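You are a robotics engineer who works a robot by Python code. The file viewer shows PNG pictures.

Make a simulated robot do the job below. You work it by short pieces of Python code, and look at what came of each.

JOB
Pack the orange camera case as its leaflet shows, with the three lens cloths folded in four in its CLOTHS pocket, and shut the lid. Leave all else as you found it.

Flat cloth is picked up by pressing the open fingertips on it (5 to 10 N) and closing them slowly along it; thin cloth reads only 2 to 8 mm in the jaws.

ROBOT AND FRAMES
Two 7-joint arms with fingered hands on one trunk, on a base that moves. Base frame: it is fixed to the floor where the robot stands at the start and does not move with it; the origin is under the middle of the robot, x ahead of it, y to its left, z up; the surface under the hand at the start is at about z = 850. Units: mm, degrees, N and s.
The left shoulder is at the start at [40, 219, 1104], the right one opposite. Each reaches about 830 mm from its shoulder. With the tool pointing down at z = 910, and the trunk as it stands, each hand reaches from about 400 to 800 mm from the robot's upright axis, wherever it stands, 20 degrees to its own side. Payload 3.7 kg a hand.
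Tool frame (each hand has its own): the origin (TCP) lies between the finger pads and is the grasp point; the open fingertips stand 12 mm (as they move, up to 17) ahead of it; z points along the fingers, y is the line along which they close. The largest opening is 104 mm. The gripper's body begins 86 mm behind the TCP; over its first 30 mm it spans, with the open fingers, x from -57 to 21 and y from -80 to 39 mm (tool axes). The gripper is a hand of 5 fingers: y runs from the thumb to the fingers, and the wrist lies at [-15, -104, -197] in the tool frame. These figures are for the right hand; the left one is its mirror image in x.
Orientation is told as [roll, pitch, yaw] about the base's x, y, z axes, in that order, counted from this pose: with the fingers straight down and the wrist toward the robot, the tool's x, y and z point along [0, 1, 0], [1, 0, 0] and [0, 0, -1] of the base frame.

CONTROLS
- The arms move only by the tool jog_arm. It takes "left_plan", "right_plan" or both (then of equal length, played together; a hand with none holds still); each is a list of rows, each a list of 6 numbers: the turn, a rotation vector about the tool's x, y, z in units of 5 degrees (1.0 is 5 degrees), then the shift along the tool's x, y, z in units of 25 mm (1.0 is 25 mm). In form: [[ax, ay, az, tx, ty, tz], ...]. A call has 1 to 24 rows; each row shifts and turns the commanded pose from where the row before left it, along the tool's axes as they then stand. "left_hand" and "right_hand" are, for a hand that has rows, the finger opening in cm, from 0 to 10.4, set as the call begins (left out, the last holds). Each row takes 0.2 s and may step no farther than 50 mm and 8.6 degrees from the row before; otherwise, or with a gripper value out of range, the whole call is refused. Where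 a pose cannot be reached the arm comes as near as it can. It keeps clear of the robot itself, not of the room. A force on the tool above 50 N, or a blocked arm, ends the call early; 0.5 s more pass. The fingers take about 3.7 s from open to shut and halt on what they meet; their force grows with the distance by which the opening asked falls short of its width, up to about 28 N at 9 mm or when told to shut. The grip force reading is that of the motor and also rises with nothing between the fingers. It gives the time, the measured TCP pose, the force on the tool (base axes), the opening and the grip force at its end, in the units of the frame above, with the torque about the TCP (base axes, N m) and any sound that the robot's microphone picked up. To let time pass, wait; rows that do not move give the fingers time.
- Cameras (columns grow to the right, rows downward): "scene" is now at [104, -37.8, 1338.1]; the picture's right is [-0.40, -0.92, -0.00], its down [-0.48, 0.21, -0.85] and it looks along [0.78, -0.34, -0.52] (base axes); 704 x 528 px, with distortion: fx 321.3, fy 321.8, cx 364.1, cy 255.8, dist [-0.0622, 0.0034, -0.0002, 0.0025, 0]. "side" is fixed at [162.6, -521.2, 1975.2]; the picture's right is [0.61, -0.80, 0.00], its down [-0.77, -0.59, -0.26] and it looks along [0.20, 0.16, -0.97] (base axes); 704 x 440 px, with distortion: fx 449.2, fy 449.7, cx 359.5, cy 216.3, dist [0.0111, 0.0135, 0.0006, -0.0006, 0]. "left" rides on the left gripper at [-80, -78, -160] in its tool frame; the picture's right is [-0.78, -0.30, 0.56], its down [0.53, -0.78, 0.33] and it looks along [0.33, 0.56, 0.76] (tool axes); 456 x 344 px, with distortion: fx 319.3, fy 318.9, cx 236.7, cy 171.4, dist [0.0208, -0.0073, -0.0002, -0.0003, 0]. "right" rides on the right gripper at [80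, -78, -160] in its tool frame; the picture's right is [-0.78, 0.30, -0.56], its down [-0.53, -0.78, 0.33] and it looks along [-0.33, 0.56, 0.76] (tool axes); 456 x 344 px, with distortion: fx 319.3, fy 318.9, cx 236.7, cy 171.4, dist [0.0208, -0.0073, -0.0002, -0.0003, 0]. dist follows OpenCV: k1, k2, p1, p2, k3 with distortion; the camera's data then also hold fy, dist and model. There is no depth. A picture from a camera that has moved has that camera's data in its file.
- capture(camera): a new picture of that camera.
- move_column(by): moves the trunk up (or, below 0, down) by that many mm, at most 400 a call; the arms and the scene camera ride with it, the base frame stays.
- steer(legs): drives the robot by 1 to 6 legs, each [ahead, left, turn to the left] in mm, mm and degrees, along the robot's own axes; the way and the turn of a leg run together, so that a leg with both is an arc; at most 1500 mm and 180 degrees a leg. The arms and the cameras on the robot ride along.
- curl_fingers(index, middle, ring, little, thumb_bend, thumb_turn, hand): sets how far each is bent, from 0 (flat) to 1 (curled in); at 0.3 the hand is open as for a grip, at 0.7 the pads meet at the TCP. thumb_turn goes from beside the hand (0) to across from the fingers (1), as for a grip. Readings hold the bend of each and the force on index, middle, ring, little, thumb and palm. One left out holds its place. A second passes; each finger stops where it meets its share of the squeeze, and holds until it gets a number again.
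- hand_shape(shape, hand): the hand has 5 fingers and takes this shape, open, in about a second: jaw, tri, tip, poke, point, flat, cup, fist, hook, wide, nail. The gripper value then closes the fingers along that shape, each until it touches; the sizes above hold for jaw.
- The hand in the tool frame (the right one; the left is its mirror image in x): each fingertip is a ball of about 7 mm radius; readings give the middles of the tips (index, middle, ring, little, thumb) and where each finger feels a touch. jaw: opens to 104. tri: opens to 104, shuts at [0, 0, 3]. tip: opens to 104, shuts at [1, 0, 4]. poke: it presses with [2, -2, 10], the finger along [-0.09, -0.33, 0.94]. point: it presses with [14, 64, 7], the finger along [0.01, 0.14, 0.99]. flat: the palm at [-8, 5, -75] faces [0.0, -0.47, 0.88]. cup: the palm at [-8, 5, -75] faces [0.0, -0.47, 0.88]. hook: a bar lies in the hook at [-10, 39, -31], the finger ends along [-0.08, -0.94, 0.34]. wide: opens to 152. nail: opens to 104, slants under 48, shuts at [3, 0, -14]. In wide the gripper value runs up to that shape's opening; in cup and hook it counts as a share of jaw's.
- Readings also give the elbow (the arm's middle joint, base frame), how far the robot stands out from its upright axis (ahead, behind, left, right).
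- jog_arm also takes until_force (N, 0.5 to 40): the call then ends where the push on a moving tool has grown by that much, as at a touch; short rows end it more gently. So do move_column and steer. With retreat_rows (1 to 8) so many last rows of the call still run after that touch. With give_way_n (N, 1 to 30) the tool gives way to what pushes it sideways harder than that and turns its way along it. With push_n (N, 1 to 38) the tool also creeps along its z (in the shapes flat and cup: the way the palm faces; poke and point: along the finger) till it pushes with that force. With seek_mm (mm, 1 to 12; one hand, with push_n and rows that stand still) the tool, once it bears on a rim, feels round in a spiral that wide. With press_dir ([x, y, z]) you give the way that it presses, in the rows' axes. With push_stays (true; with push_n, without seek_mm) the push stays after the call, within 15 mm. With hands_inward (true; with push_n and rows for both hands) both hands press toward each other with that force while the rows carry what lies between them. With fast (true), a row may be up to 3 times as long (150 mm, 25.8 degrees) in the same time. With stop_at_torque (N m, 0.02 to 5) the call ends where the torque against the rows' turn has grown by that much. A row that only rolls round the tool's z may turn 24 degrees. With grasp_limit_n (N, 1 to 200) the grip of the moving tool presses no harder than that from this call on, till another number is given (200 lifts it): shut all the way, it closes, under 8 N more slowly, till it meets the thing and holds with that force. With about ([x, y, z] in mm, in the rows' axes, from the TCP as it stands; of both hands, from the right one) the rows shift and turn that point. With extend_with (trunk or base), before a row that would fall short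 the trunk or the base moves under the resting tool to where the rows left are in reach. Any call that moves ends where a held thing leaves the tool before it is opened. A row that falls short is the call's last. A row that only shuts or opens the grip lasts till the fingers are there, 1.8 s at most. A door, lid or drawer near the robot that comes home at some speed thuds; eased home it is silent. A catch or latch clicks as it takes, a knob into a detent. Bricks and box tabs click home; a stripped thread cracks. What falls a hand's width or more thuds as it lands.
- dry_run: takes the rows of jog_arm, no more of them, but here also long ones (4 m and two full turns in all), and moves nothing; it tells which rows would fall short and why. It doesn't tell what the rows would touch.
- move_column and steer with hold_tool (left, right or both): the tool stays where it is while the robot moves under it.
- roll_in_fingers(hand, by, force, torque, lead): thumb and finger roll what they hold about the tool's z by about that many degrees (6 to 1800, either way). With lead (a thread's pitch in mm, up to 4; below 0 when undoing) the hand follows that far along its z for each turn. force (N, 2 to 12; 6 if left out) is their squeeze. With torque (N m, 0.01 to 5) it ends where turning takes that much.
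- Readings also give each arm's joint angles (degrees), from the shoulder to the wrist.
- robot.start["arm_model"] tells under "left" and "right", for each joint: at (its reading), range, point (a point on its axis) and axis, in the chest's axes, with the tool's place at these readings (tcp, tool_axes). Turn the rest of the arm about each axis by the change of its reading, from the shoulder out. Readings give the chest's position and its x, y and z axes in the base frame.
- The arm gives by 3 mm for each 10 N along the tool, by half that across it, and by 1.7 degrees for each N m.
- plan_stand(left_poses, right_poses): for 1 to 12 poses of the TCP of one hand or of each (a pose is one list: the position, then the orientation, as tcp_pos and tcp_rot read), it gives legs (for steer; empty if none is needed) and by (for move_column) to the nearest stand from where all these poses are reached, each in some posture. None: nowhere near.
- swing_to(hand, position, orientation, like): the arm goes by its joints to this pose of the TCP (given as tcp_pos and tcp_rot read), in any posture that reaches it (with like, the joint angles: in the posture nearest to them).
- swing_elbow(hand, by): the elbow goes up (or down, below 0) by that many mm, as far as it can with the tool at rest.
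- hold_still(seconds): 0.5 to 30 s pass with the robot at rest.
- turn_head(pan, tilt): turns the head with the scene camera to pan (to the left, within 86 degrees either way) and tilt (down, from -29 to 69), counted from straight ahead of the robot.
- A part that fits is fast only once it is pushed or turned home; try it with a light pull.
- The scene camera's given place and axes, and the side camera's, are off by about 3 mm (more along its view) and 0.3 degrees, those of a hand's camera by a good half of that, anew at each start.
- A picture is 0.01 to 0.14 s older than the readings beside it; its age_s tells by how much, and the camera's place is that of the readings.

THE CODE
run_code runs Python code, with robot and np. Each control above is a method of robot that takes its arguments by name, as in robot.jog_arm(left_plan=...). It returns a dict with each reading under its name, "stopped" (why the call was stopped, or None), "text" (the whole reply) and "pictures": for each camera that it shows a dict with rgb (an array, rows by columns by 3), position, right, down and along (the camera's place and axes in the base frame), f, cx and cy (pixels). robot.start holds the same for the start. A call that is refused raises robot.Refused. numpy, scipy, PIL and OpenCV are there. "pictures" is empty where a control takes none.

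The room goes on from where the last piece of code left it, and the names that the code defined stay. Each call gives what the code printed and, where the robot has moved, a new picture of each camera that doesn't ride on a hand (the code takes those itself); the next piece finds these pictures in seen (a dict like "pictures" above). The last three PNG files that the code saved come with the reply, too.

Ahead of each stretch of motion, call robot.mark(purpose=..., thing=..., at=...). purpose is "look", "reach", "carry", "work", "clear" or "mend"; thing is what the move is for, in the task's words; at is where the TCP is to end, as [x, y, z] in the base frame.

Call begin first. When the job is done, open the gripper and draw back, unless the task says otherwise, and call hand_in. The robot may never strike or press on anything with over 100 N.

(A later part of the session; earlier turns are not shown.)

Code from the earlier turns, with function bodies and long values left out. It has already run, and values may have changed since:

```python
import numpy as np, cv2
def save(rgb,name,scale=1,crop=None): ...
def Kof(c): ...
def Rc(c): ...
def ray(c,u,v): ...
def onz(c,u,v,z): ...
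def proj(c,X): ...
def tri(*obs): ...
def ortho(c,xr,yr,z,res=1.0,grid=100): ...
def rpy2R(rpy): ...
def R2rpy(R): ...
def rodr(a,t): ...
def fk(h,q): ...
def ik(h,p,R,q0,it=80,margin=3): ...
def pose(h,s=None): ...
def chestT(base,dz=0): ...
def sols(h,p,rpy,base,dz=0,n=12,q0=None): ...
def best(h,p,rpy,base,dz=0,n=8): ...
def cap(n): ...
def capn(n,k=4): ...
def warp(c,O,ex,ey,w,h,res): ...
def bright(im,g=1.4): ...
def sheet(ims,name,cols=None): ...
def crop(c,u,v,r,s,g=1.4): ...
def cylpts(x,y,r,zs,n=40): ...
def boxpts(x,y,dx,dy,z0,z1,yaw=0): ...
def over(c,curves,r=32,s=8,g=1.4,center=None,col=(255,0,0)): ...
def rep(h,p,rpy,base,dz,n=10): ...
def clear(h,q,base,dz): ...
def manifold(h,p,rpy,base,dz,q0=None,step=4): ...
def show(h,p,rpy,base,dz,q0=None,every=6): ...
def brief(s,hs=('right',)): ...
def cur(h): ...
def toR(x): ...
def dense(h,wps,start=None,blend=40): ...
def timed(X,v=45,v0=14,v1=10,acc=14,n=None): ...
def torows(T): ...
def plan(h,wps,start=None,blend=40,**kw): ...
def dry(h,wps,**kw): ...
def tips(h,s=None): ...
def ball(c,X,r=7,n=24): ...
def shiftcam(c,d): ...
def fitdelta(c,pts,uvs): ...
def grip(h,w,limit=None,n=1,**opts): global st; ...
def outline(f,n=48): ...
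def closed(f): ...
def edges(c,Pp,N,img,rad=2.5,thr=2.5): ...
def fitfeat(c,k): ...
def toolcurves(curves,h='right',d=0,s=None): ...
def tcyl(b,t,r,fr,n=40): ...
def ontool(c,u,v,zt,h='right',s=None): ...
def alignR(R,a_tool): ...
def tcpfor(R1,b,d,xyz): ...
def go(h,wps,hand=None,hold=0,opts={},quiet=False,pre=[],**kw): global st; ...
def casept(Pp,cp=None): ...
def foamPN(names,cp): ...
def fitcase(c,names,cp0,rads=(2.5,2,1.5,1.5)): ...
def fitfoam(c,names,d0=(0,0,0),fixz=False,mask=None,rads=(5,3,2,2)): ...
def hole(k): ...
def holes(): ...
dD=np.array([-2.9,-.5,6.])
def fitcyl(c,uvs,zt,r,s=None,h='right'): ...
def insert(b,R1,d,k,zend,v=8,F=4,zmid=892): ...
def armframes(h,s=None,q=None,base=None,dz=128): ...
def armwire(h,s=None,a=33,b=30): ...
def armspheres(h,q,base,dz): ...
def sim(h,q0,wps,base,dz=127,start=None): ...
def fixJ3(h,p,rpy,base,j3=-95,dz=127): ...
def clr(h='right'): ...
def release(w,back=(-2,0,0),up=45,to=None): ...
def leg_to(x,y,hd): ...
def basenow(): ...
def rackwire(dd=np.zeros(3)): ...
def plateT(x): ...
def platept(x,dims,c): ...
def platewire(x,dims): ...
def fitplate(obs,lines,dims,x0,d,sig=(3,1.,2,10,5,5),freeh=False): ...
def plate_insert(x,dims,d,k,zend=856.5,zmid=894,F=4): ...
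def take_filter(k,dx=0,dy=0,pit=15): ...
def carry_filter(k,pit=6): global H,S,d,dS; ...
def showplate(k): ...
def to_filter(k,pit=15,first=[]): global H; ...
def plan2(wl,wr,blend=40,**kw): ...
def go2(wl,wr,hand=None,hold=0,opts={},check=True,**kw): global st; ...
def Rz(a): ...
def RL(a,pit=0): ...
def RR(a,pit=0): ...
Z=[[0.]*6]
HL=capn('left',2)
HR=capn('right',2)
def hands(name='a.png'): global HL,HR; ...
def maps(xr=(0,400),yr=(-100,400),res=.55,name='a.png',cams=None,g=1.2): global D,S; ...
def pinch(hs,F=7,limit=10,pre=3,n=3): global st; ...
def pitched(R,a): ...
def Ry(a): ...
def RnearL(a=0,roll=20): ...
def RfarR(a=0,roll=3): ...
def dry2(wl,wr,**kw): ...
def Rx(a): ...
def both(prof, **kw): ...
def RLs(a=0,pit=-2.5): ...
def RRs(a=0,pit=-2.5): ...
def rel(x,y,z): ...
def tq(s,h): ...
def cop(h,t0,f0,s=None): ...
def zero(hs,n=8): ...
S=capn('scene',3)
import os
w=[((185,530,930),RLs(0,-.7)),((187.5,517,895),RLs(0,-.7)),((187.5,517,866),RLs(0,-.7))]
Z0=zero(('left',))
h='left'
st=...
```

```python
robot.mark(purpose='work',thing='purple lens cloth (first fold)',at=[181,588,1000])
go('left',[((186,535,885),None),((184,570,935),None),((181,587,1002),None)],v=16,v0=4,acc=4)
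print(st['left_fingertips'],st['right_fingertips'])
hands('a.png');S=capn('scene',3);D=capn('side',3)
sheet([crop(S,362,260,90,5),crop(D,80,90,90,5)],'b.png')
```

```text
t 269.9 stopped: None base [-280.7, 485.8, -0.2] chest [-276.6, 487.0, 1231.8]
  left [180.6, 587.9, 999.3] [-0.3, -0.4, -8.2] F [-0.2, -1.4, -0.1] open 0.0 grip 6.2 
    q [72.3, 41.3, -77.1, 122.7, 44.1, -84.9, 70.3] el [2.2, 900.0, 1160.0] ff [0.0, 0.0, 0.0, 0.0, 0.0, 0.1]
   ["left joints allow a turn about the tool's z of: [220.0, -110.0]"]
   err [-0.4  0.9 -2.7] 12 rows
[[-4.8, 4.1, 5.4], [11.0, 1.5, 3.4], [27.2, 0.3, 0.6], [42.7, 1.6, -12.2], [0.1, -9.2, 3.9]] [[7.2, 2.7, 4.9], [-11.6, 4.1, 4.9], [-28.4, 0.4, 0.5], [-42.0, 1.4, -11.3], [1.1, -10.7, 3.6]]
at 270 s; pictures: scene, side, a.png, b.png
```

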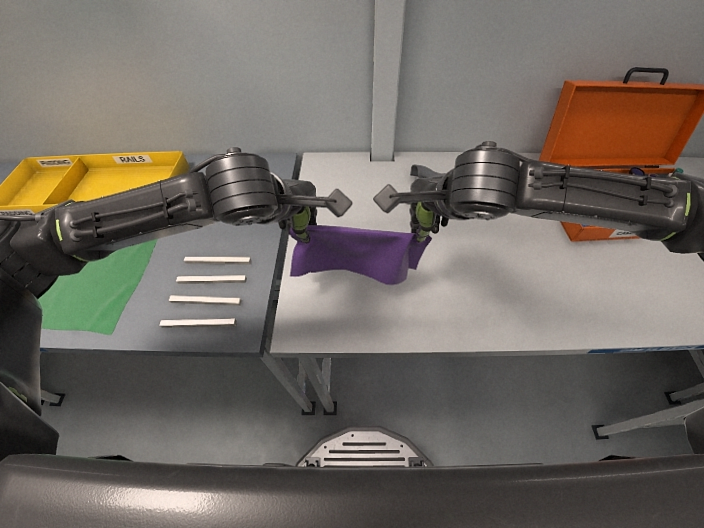

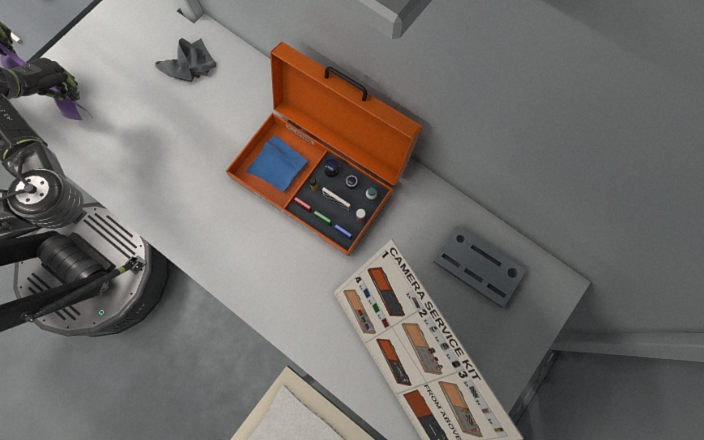

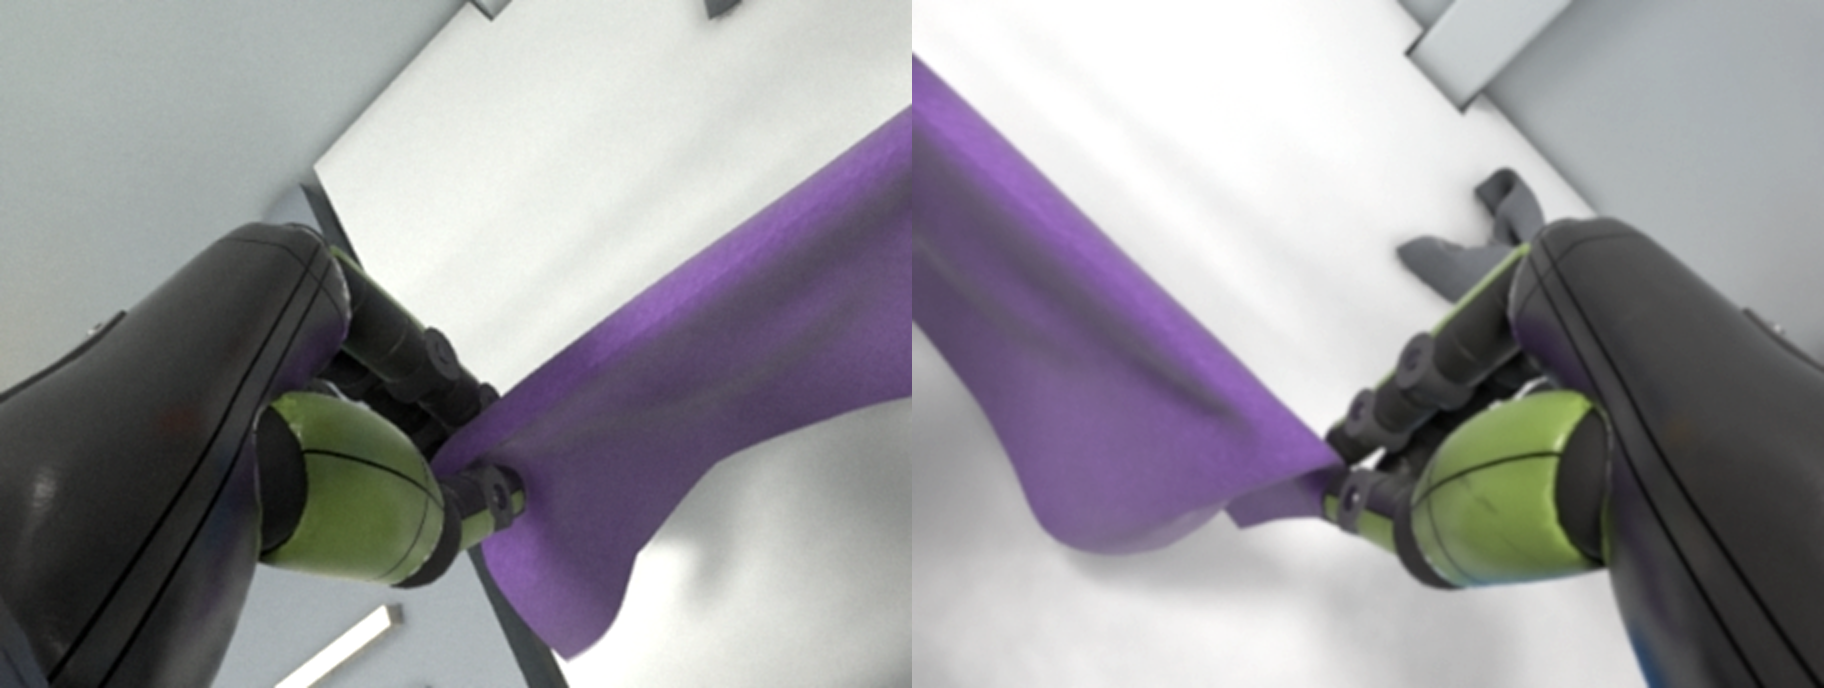

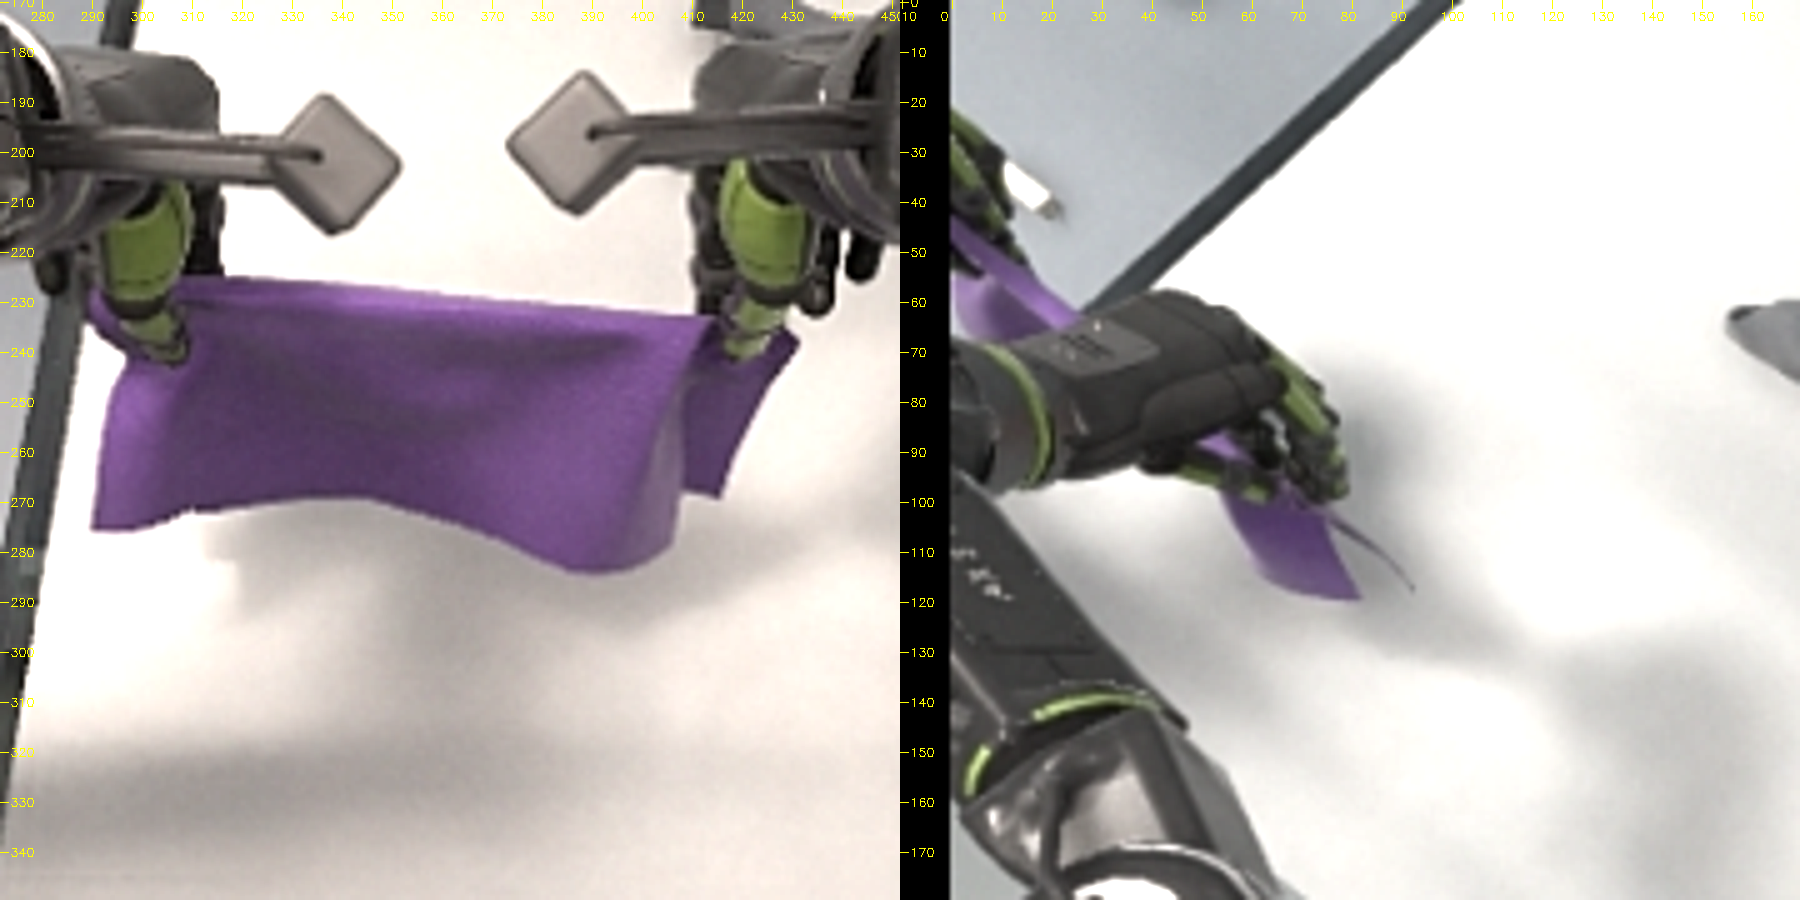

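```python
print(tri((S,415.5,269),(HR,164,264),(shiftcam(D,dD),82,119)),tri((S,290,275.5),(HL,284,330)))
pl,Rl=pose('left');pr,Rr=pose('right')
prof=[(-4,-35,975,0,0,-10),(14,-55,952,4,-2,-10),(72,-58,905,14,-8,-6),(127,-58,876,24,-12,0),(145,-58,871,26,-12,0)]
wl=[((pl[0]+dx+ex,pl[1]+dy,z+ez),pitched(Rl,a)) for dx,dy,z,a,ex,ez in prof]
wr=[((pr[0]+dx,pr[1]+dy,z),pitched(Rr,a)) for dx,dy,z,a,ex,ez in prof]
robot.mark(purpose='work',thing='purple lens cloth (first fold)',at=list(wl[-1][0]))
go2(wl,wr,v=20,blend=25)
print(st['left_fingertips'],st['right_fingertips'])
hands('a.png');maps((100,450),(250,620),.45,'b.png')
```

```text
(array([163., 384., 910.]), [1.4, 5.9, 5.3]) (array([136.7, 624.5, 928.3]), [0.8, 0.8])
t 273.9 stopped: None base [-280.7, 485.8, -0.2] chest [-274.9, 486.7, 1230.6]
  left [314.5, 530.5, 870.9] [-4.3, 25.2, -9.0] F [-0.1, -0.7, 0.2] open 0.0 grip 6.1 
    q [70.7, 6.8, -76.1, 45.4, 65.6, -72.3, 31.3] el [61.9, 723.8, 1131.0] ff [0.0, 0.0, 0.1, 0.0, 0.0, 0.0]
  right [326.5, 325.8, 870.9] [4.2, 25.8, 9.1] F [0.5, -0.1, 0.6] open 0.0 grip 10.4 
    q [75.0, 19.7, -86.5, 47.2, 80.1, -67.3, 21.1] el [55.2, 178.9, 1152.9] ff [0.0, 0.0, 0.0, 0.0, 0.0, 0.0]
   ["left joints allow a turn about the tool's z of: [40.0, -40.0]", "right joints allow a turn about the tool's z of: [50.0, -30.0]"]
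   err [array([ 0.9,  0.6, -0.1]), array([ 0.7, -1.3, -0.1])] 12 rows
[[-4.8, 4.1, 5.4], [11.0, 1.5, 3.4], [27.2, 0.3, 0.6], [42.7, 1.6, -12.2], [0.1, -9.2, 3.9]] [[7.2, 2.7, 4.9], [-10.9, 3.7, 4.7], [-28.4, 0.4, 0.5], [-42.0, 1.4, -11.3], [1.1, -10.7, 3.6]]
at 274 s; pictures: scene, side, a.png, b.png
```

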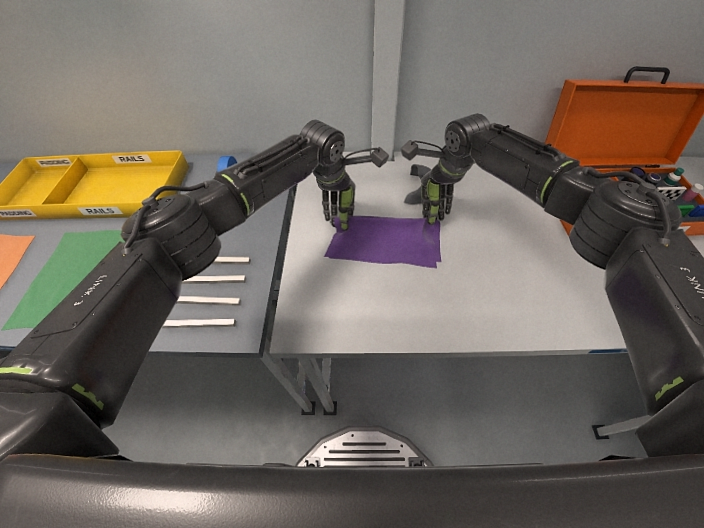

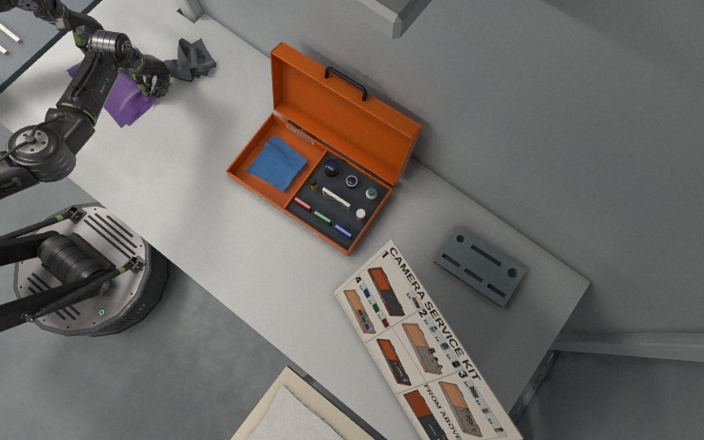

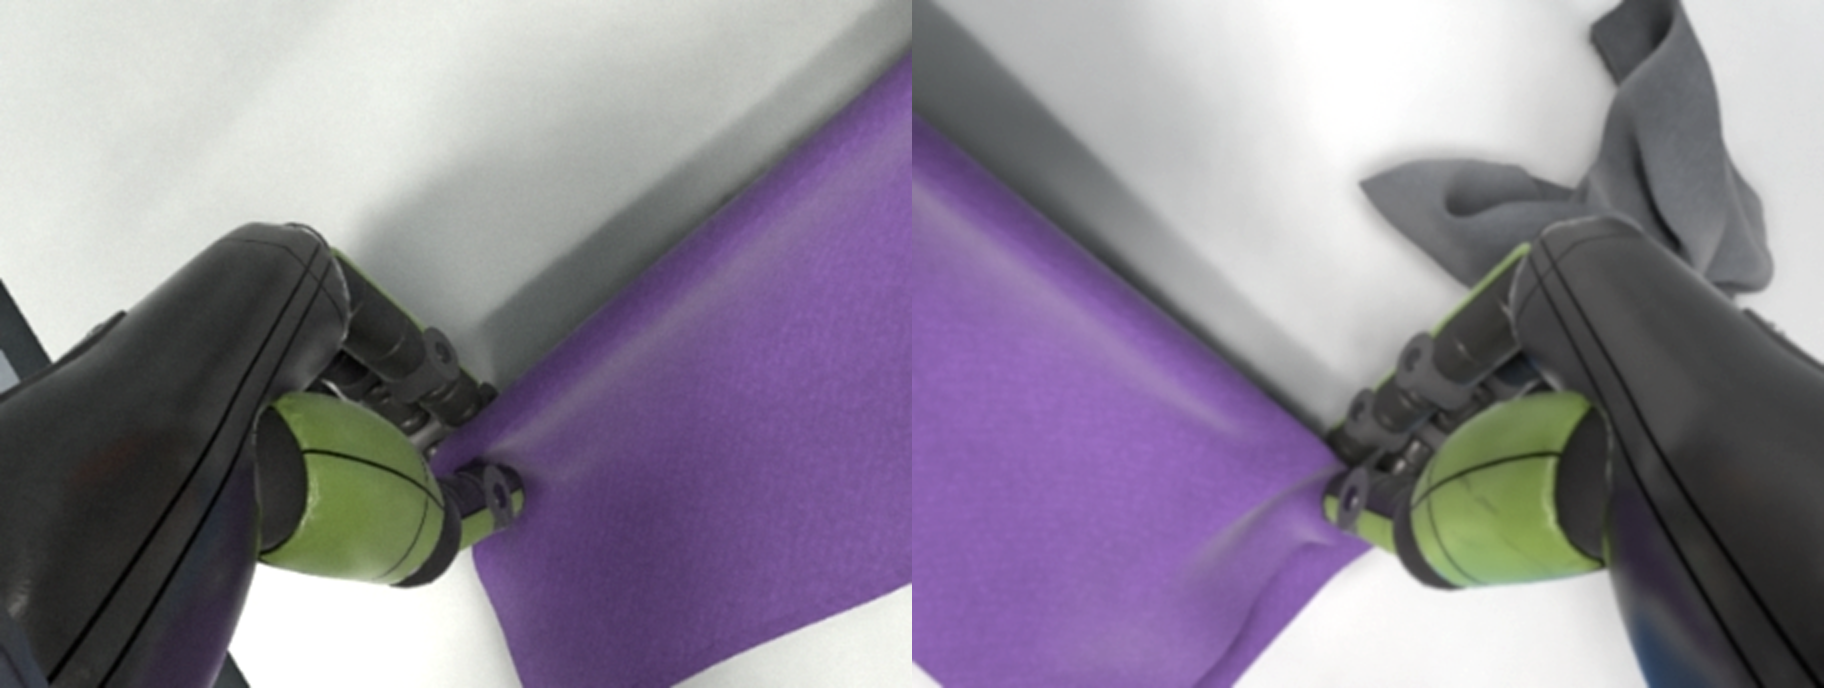

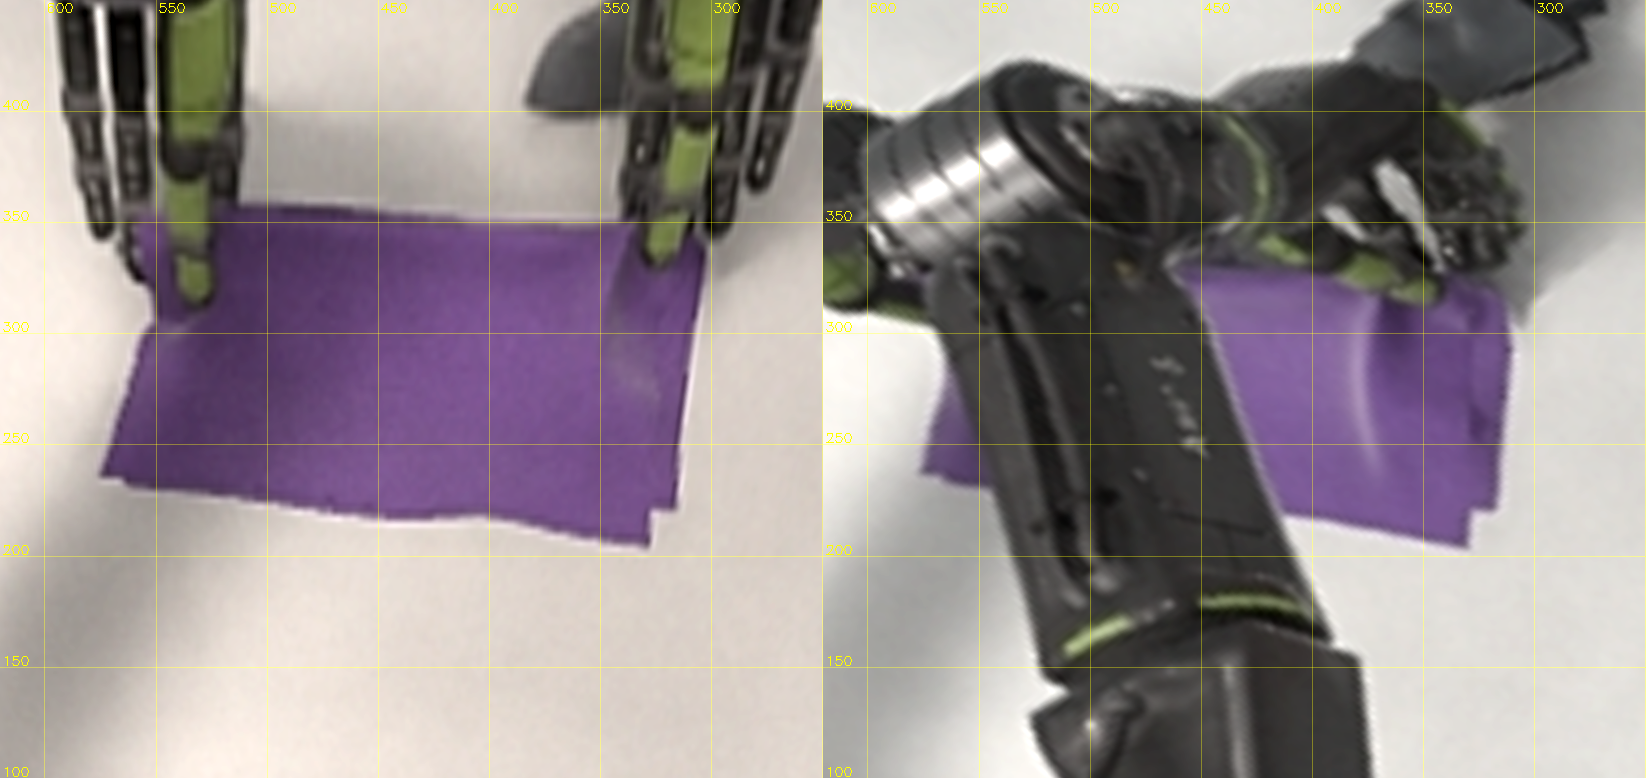

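```python
robot.mark(purpose='clear',thing='purple lens cloth',at=[335,530,945])
st=robot.jog_arm(left_plan=Z,right_plan=Z,left_hand=2.8,right_hand=2.8)
p1,_=pose('left');p2,_=pose('right')
go2([(p1+[32,0,8],None),(p1+[36,0,35],pitched(Rl,22)),(p1+[10,5,80],Rz(-25)@pitched(Rl,10))],[(p2+[16,0,14],None),(p2+[18,0,38],pitched(Rr,22)),(p2+[5,-5,80],Rz(25)@pitched(Rr,10))],v=18,blend=12)
hands('a.png');maps((100,450),(250,620),.45,'b.png')
```

```text
t 278.9 stopped: None base [-280.7, 485.8, -0.2] chest [-275.2, 486.6, 1230.9]
  left [323.7, 534.9, 951.2] [-1.8, 9.5, -33.2] F [-0.2, -0.4, 0.4] open 28.4 grip 0.1 
    q [74.6, 19.2, -75.3, 68.1, 67.6, -65.9, 15.2] el [57.0, 792.2, 1154.9] ff [0.0, 0.0, 0.1, 0.0, 0.2, 0.0]
  right [331.1, 321.8, 951.3] [1.8, 10.4, 32.8] F [0.4, -0.3, 0.1] open 28.0 grip 0.1 
    q [79.2, 32.6, -83.2, 68.8, 81.2, -60.9, 3.7] el [33.0, 113.0, 1181.9] ff [0.2, 0.1, 0.1, 0.0, 0.1, 0.0]
   ["left joints allow a turn about the tool's z of: [50.0, -100.0]", "right joints allow a turn about the tool's z of: [110.0, -40.0]"]
   err [array([-0.9, -0.6,  0.4]), array([-0.1, -0.3, -0.3])] 13 rows
at 279 s; pictures: scene, side, a.png, b.png
```

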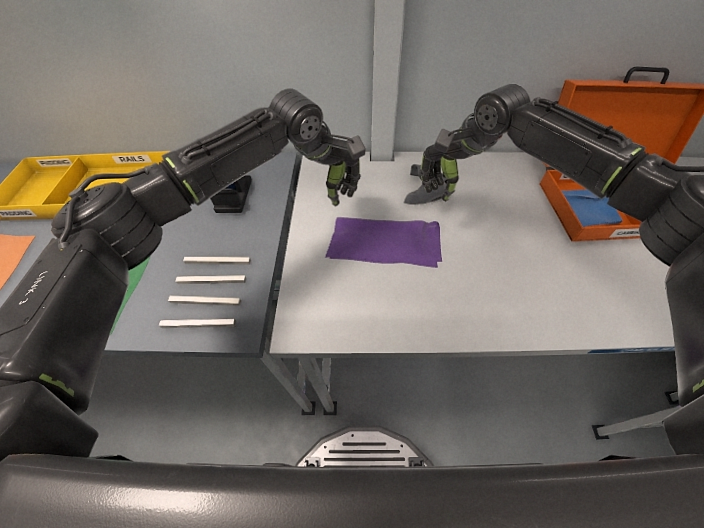

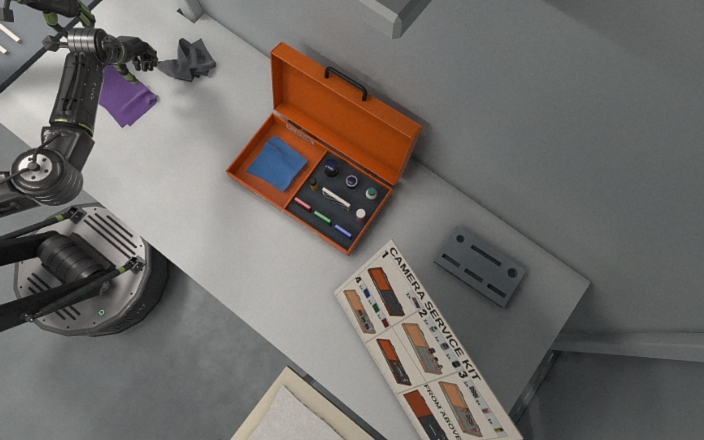

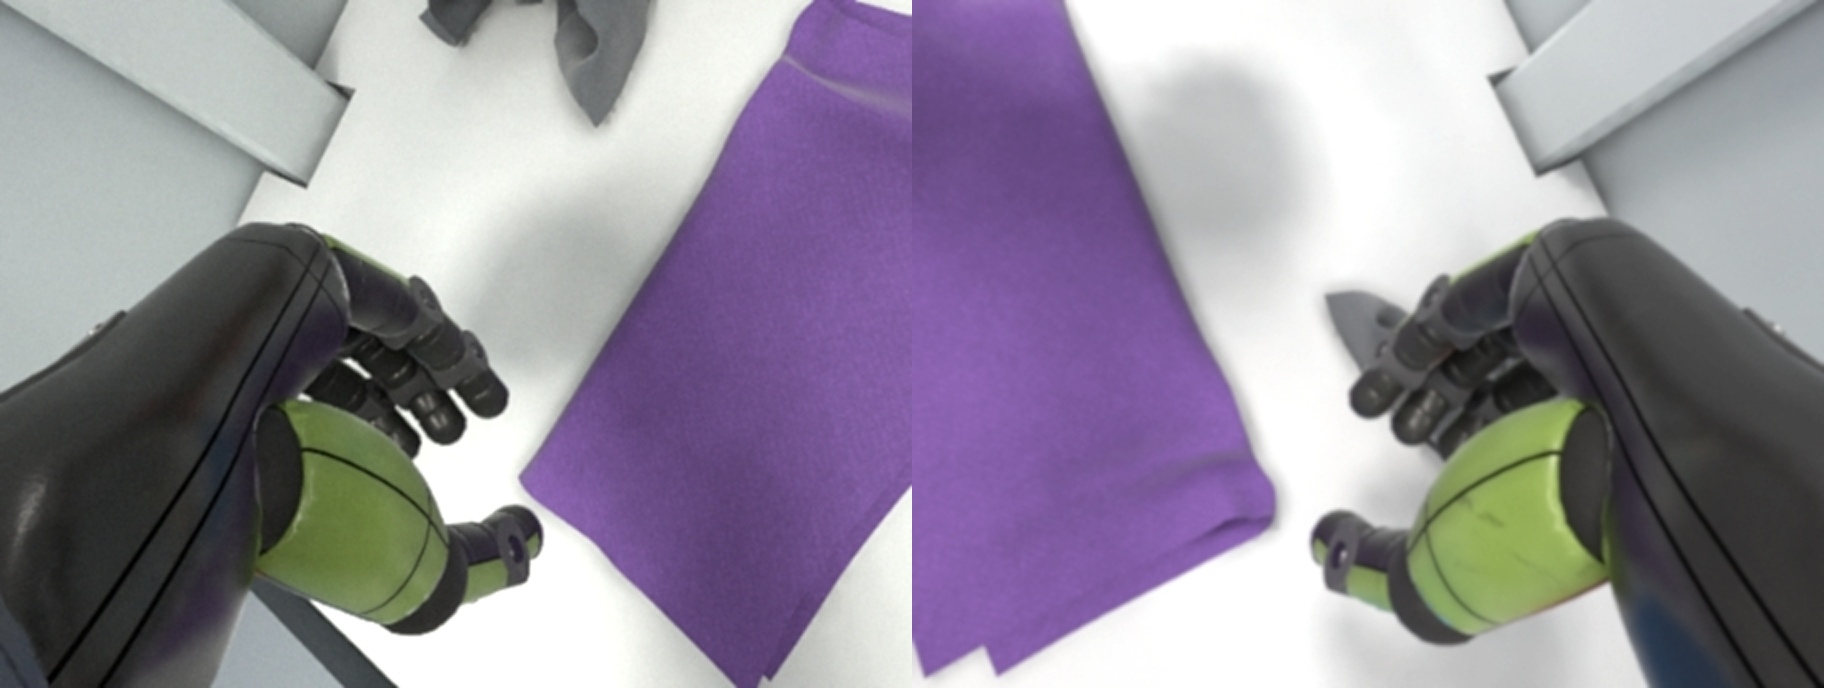

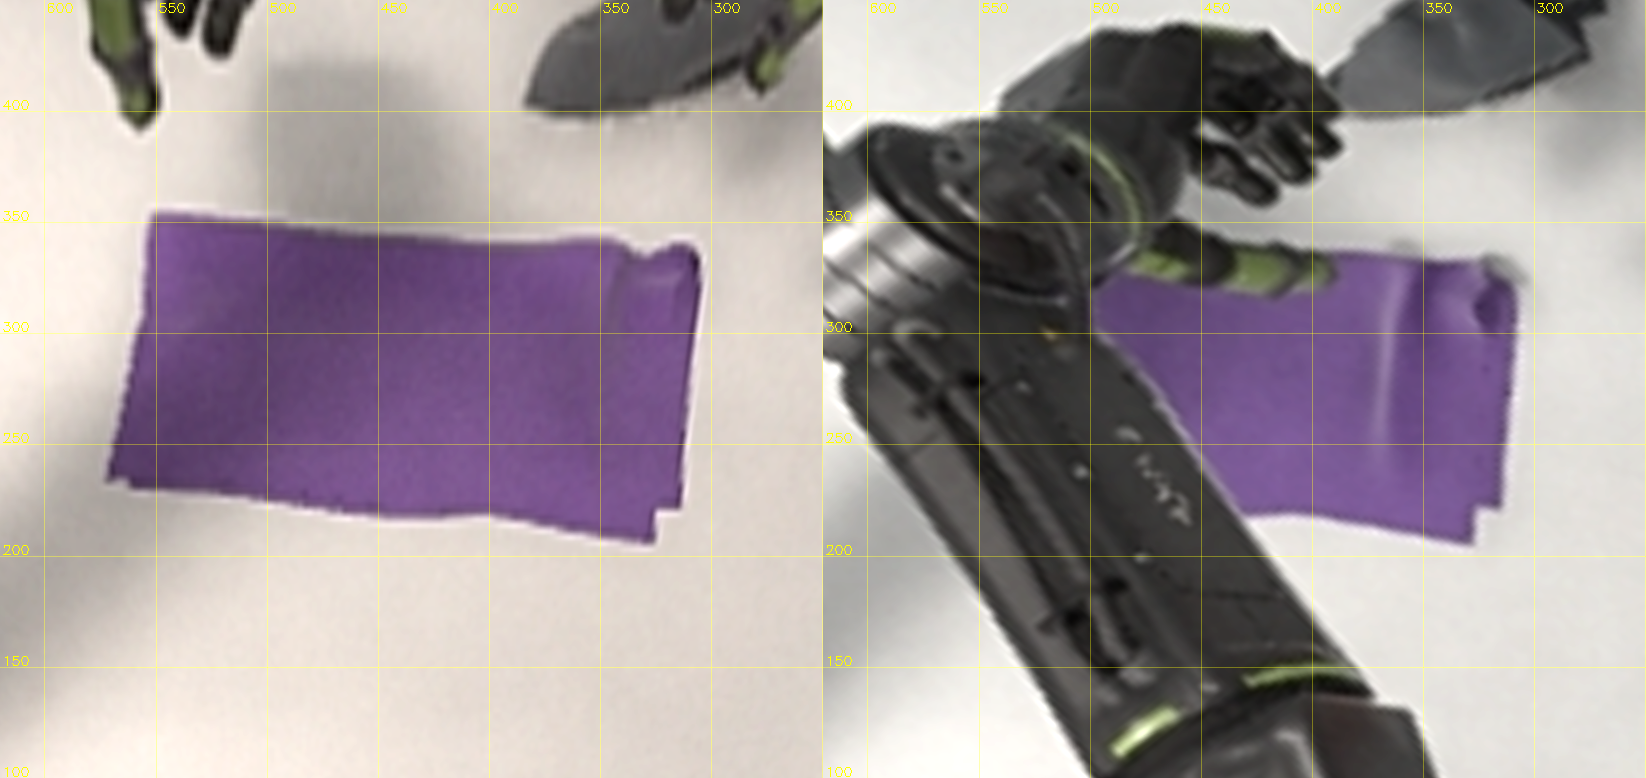

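```python
ang=-7; pn=[245,441]; pf=[312,431]
RN=Rz(ang+3.5)@Rx(-3.6)@RnearL(-3.5,18); RF=Rz(ang)@Rx(1)@RfarR(0,3)
robot.mark(purpose='reach',thing='purple lens cloth',at=[pn[0],pn[1],863])
wl=[((252,505,950),RnearL(8,18)),((pn[0]-1,pn[1],915),RN),((pn[0]-1,pn[1],868),RN)]
wr=[((319,375,950),RfarR(-18)),((pf[0],pf[1],915),RF),((pf[0],pf[1],867),RF)]
r=go2(wl,wr,hand=(4.2,4.2),v1=5)
if r is not None and not st['stopped']:
    Z0=zero(('left','right'))
    st=robot.jog_arm(push_n=6,left_plan=Z*6,right_plan=Z*6)
    for h in ('left','right'): print(h,st[h+'_tcp_pos'],st[h+'_tcp_rot'],st[h+'_torque'],cop(h,*Z0[h]),st[h+'_fingertips'],'\n',tips(h))
    hands('a.png');maps((100,450),(250,620),.45,'b.png')
```

```text
t 281.8 stopped: None base [-280.7, 485.8, -0.2] chest [-275.1, 486.9, 1231.2]
  left [244.6, 441.3, 866.8] [18.2, -3.7, -96.9] F [-0.2, -0.2, 0.2] open 41.2 grip 0.1 
    q [61.9, 19.8, -79.6, 77.2, 83.7, -43.6, -55.4] el [31.9, 795.0, 1091.1] ff [0.0, 0.0, 0.1, 0.0, 0.0, 0.0]
  right [311.6, 431.0, 866.2] [3.1, -0.6, 82.7] F [0.2, 0.0, 0.2] open 41.2 grip 0.0 
    q [67.3, 12.9, -71.6, 40.1, 102.1, -65.6, -67.2] el [51.0, 215.2, 1117.2] ff [0.0, 0.1, 0.0, 0.0, 0.1, 0.0]
   ["left joints allow a turn about the tool's z of: [130.0, -120.0]", "right joints allow a turn about the tool's z of: [110.0, -10.0]"]
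   err [array([ 0.6,  0.3, -1.2]), array([-0.4,  0. , -0.8])] 12 rows
left [245.8, 441.2, 863.8] [18.3, -3.5, -96.8] [0.3, 0.04, 0.06] (array([ -7.3, -36.2,  -4.8]), array([-1.3,  0.6,  6.3])) [[-6.7, 28.6, 4.2], [10.6, 28.2, 4.0], [26.6, 27.4, 0.3], [43.1, 29.6, -12.3], [1.2, -28.5, 3.6]] 
 [[237.4 413.1 859.5]
 [253.7 411.9 865.1]
 [267.8 411.5 873.5]
 [279.3 409.  890.8]
 [251.4 469.  859. ]]
right [311.3, 432.0, 858.9] [2.9, -0.6, 82.7] [-0.11, 0.03, 0.02] (array([ -0.9, -11.1,  -0.2]), array([-0.6, -0.9,  6.3])) [[5.6, 27.7, 3.9], [-11.2, 28.0, 4.2], [-27.8, 28.1, -0.5], [-42.7, 29.2, -13.0], [-0.5, -29.0, 2.3]] 
 [[309.1 460.2 855.6]
 [325.7 458.4 854.4]
 [342.4 456.3 858.3]
 [357.9 455.3 870. ]
 [308.  403.2 856.3]]
at 283 s; pictures: scene, side, a.png, b.png
```

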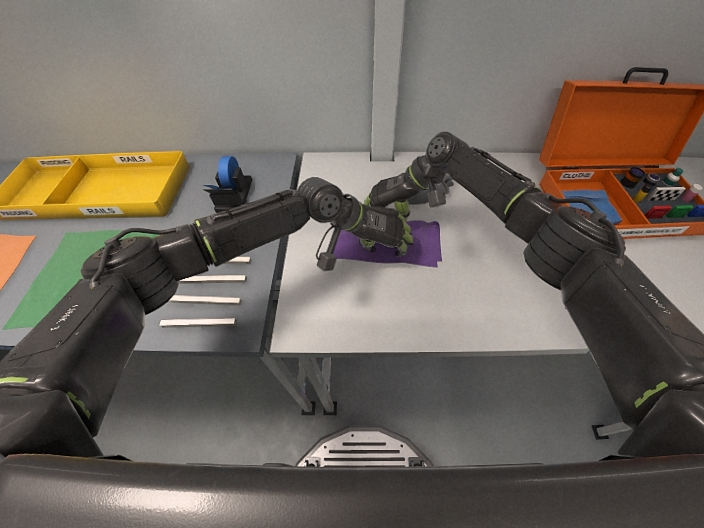

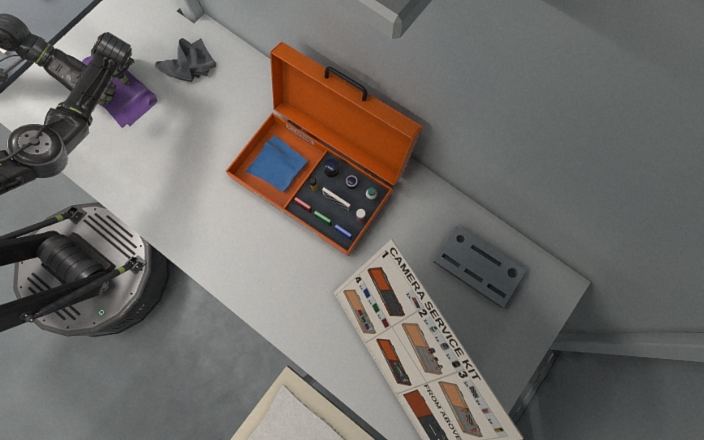

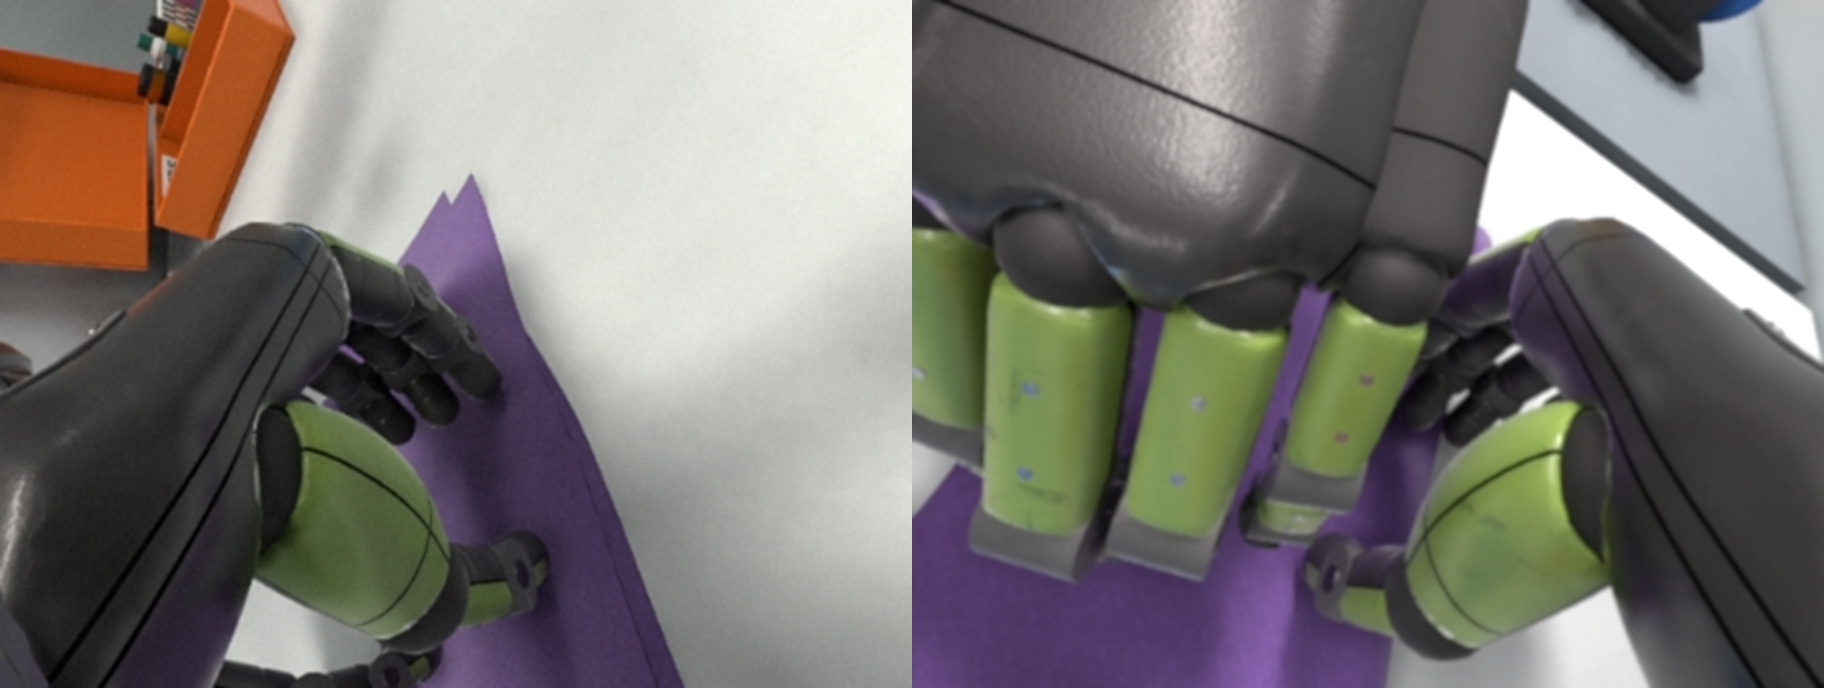

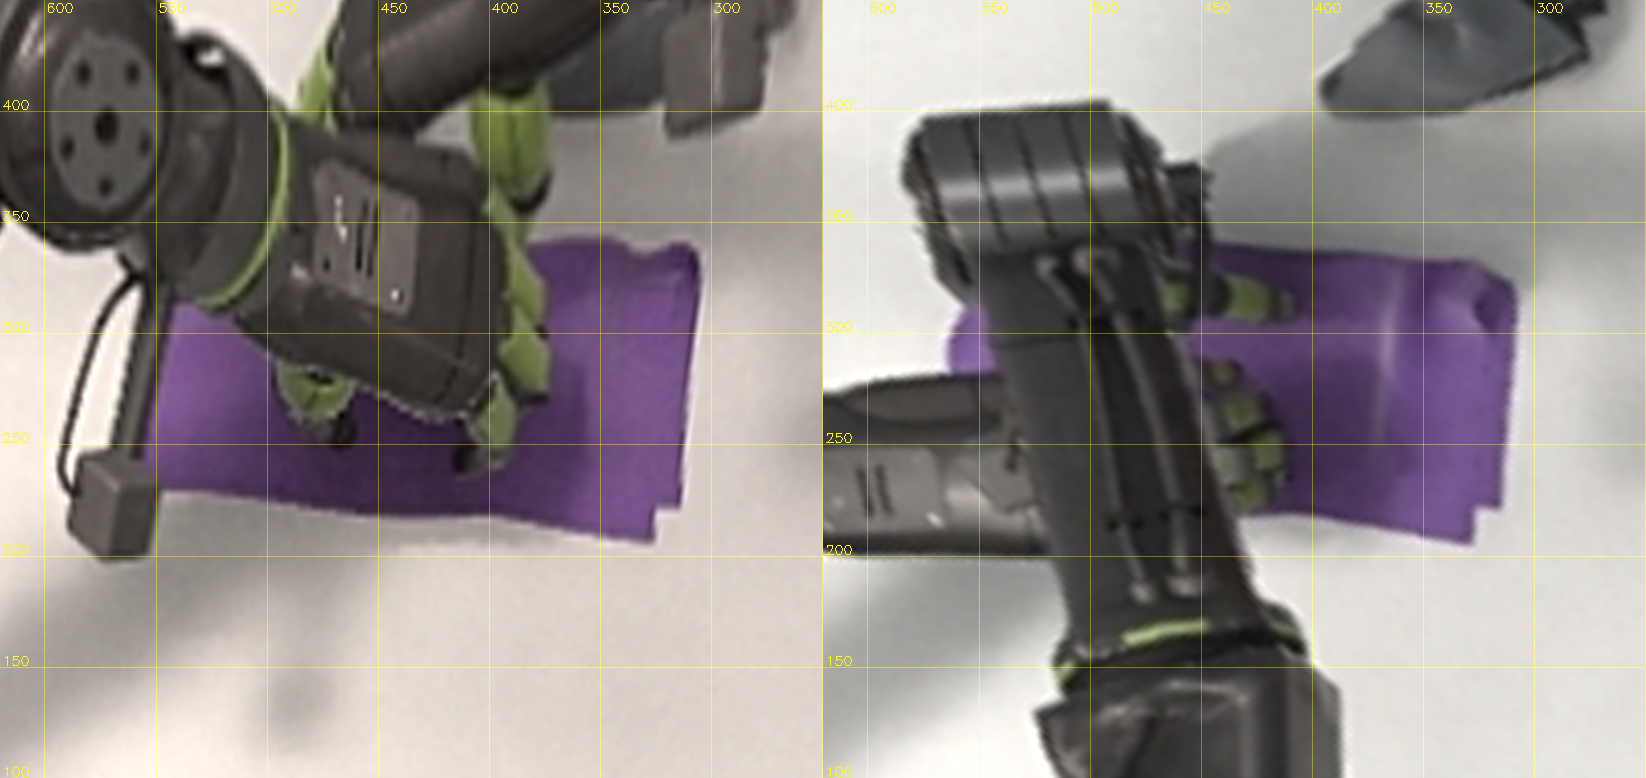

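```python
robot.mark(purpose='work',thing='purple lens cloth (second fold)',at=[pn[0],pn[1],863])
def balance(hs,F=6,maxit=3,step=.9,lim=20):
    global st
    stp={h:step for h in hs};last={h:0 for h in hs}
    for it in range(maxit):
        c={h:cop(h,*Z0[h])[0][1] for h in hs}
        half={h:(st[h+'_fingertips'][0][1]-st[h+'_fingertips'][4][1])/2 for h in hs}
        bad=[h for h in hs if abs(c[h])>.72*half[h]]
        if not bad: return True
        pl_={}
        for h in bad:
            s=-np.sign(c[h])
            if last[h] and s!=last[h]: stp[h]/=2
            last[h]=s;pl_[h+'_plan']=[[s*stp[h]/5,0,0,0,0,0]]+Z*3
        st=robot.jog_arm(push_n=F,**pl_)
        for h in hs: print(' bal',h,st[h+'_tcp_rot'],cop(h,*Z0[h]),st[h+'_opening'])
    return all(abs(cop(h,*Z0[h])[0][1])<=.72*half[h] for h in hs)
def close(hs,F=6,limit=6):
    global st
    st=robot.jog_arm(push_n=F,grasp_limit_n=limit,**{h+'_plan':Z*3 for h in hs},**{h+'_hand':0 for h in hs})
    if min(st[h+'_grasp_force'] for h in hs)<limit*.6: st=robot.hold_still(seconds=.8)
    brief(st,hs)
    for h in hs: print(h,st[h+'_fingertips'])
ok=balance(('left','right'),maxit=2);print(ok)
if ok:
    close(('left','right'))
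hands('a.png');maps((100,450),(250,620),.45,'b.png')
```

```text
bal left [18.4, -2.4, -96.7] (array([ -0.4, -31.1,  -1.5]), array([-0.3,  0.4,  4.7])) 41.6
 bal right [2.9, -0.7, 82.7] (array([  1. , -23.9,  -0.2]), array([ 0. , -0.5,  7.4])) 40.4
 bal left [18.4, -1.8, -96.6] (array([  0.4, -27.1,  -0.8]), array([-0.7,  0.4,  5.4])) 42.4
 bal right [2.8, -0.3, 83.2] (array([-18.6,  25.6,  -0.8]), array([0.1, 0.3, 4.6])) 42.8
False
at 286 s; pictures: scene, side, a.png, b.png
```

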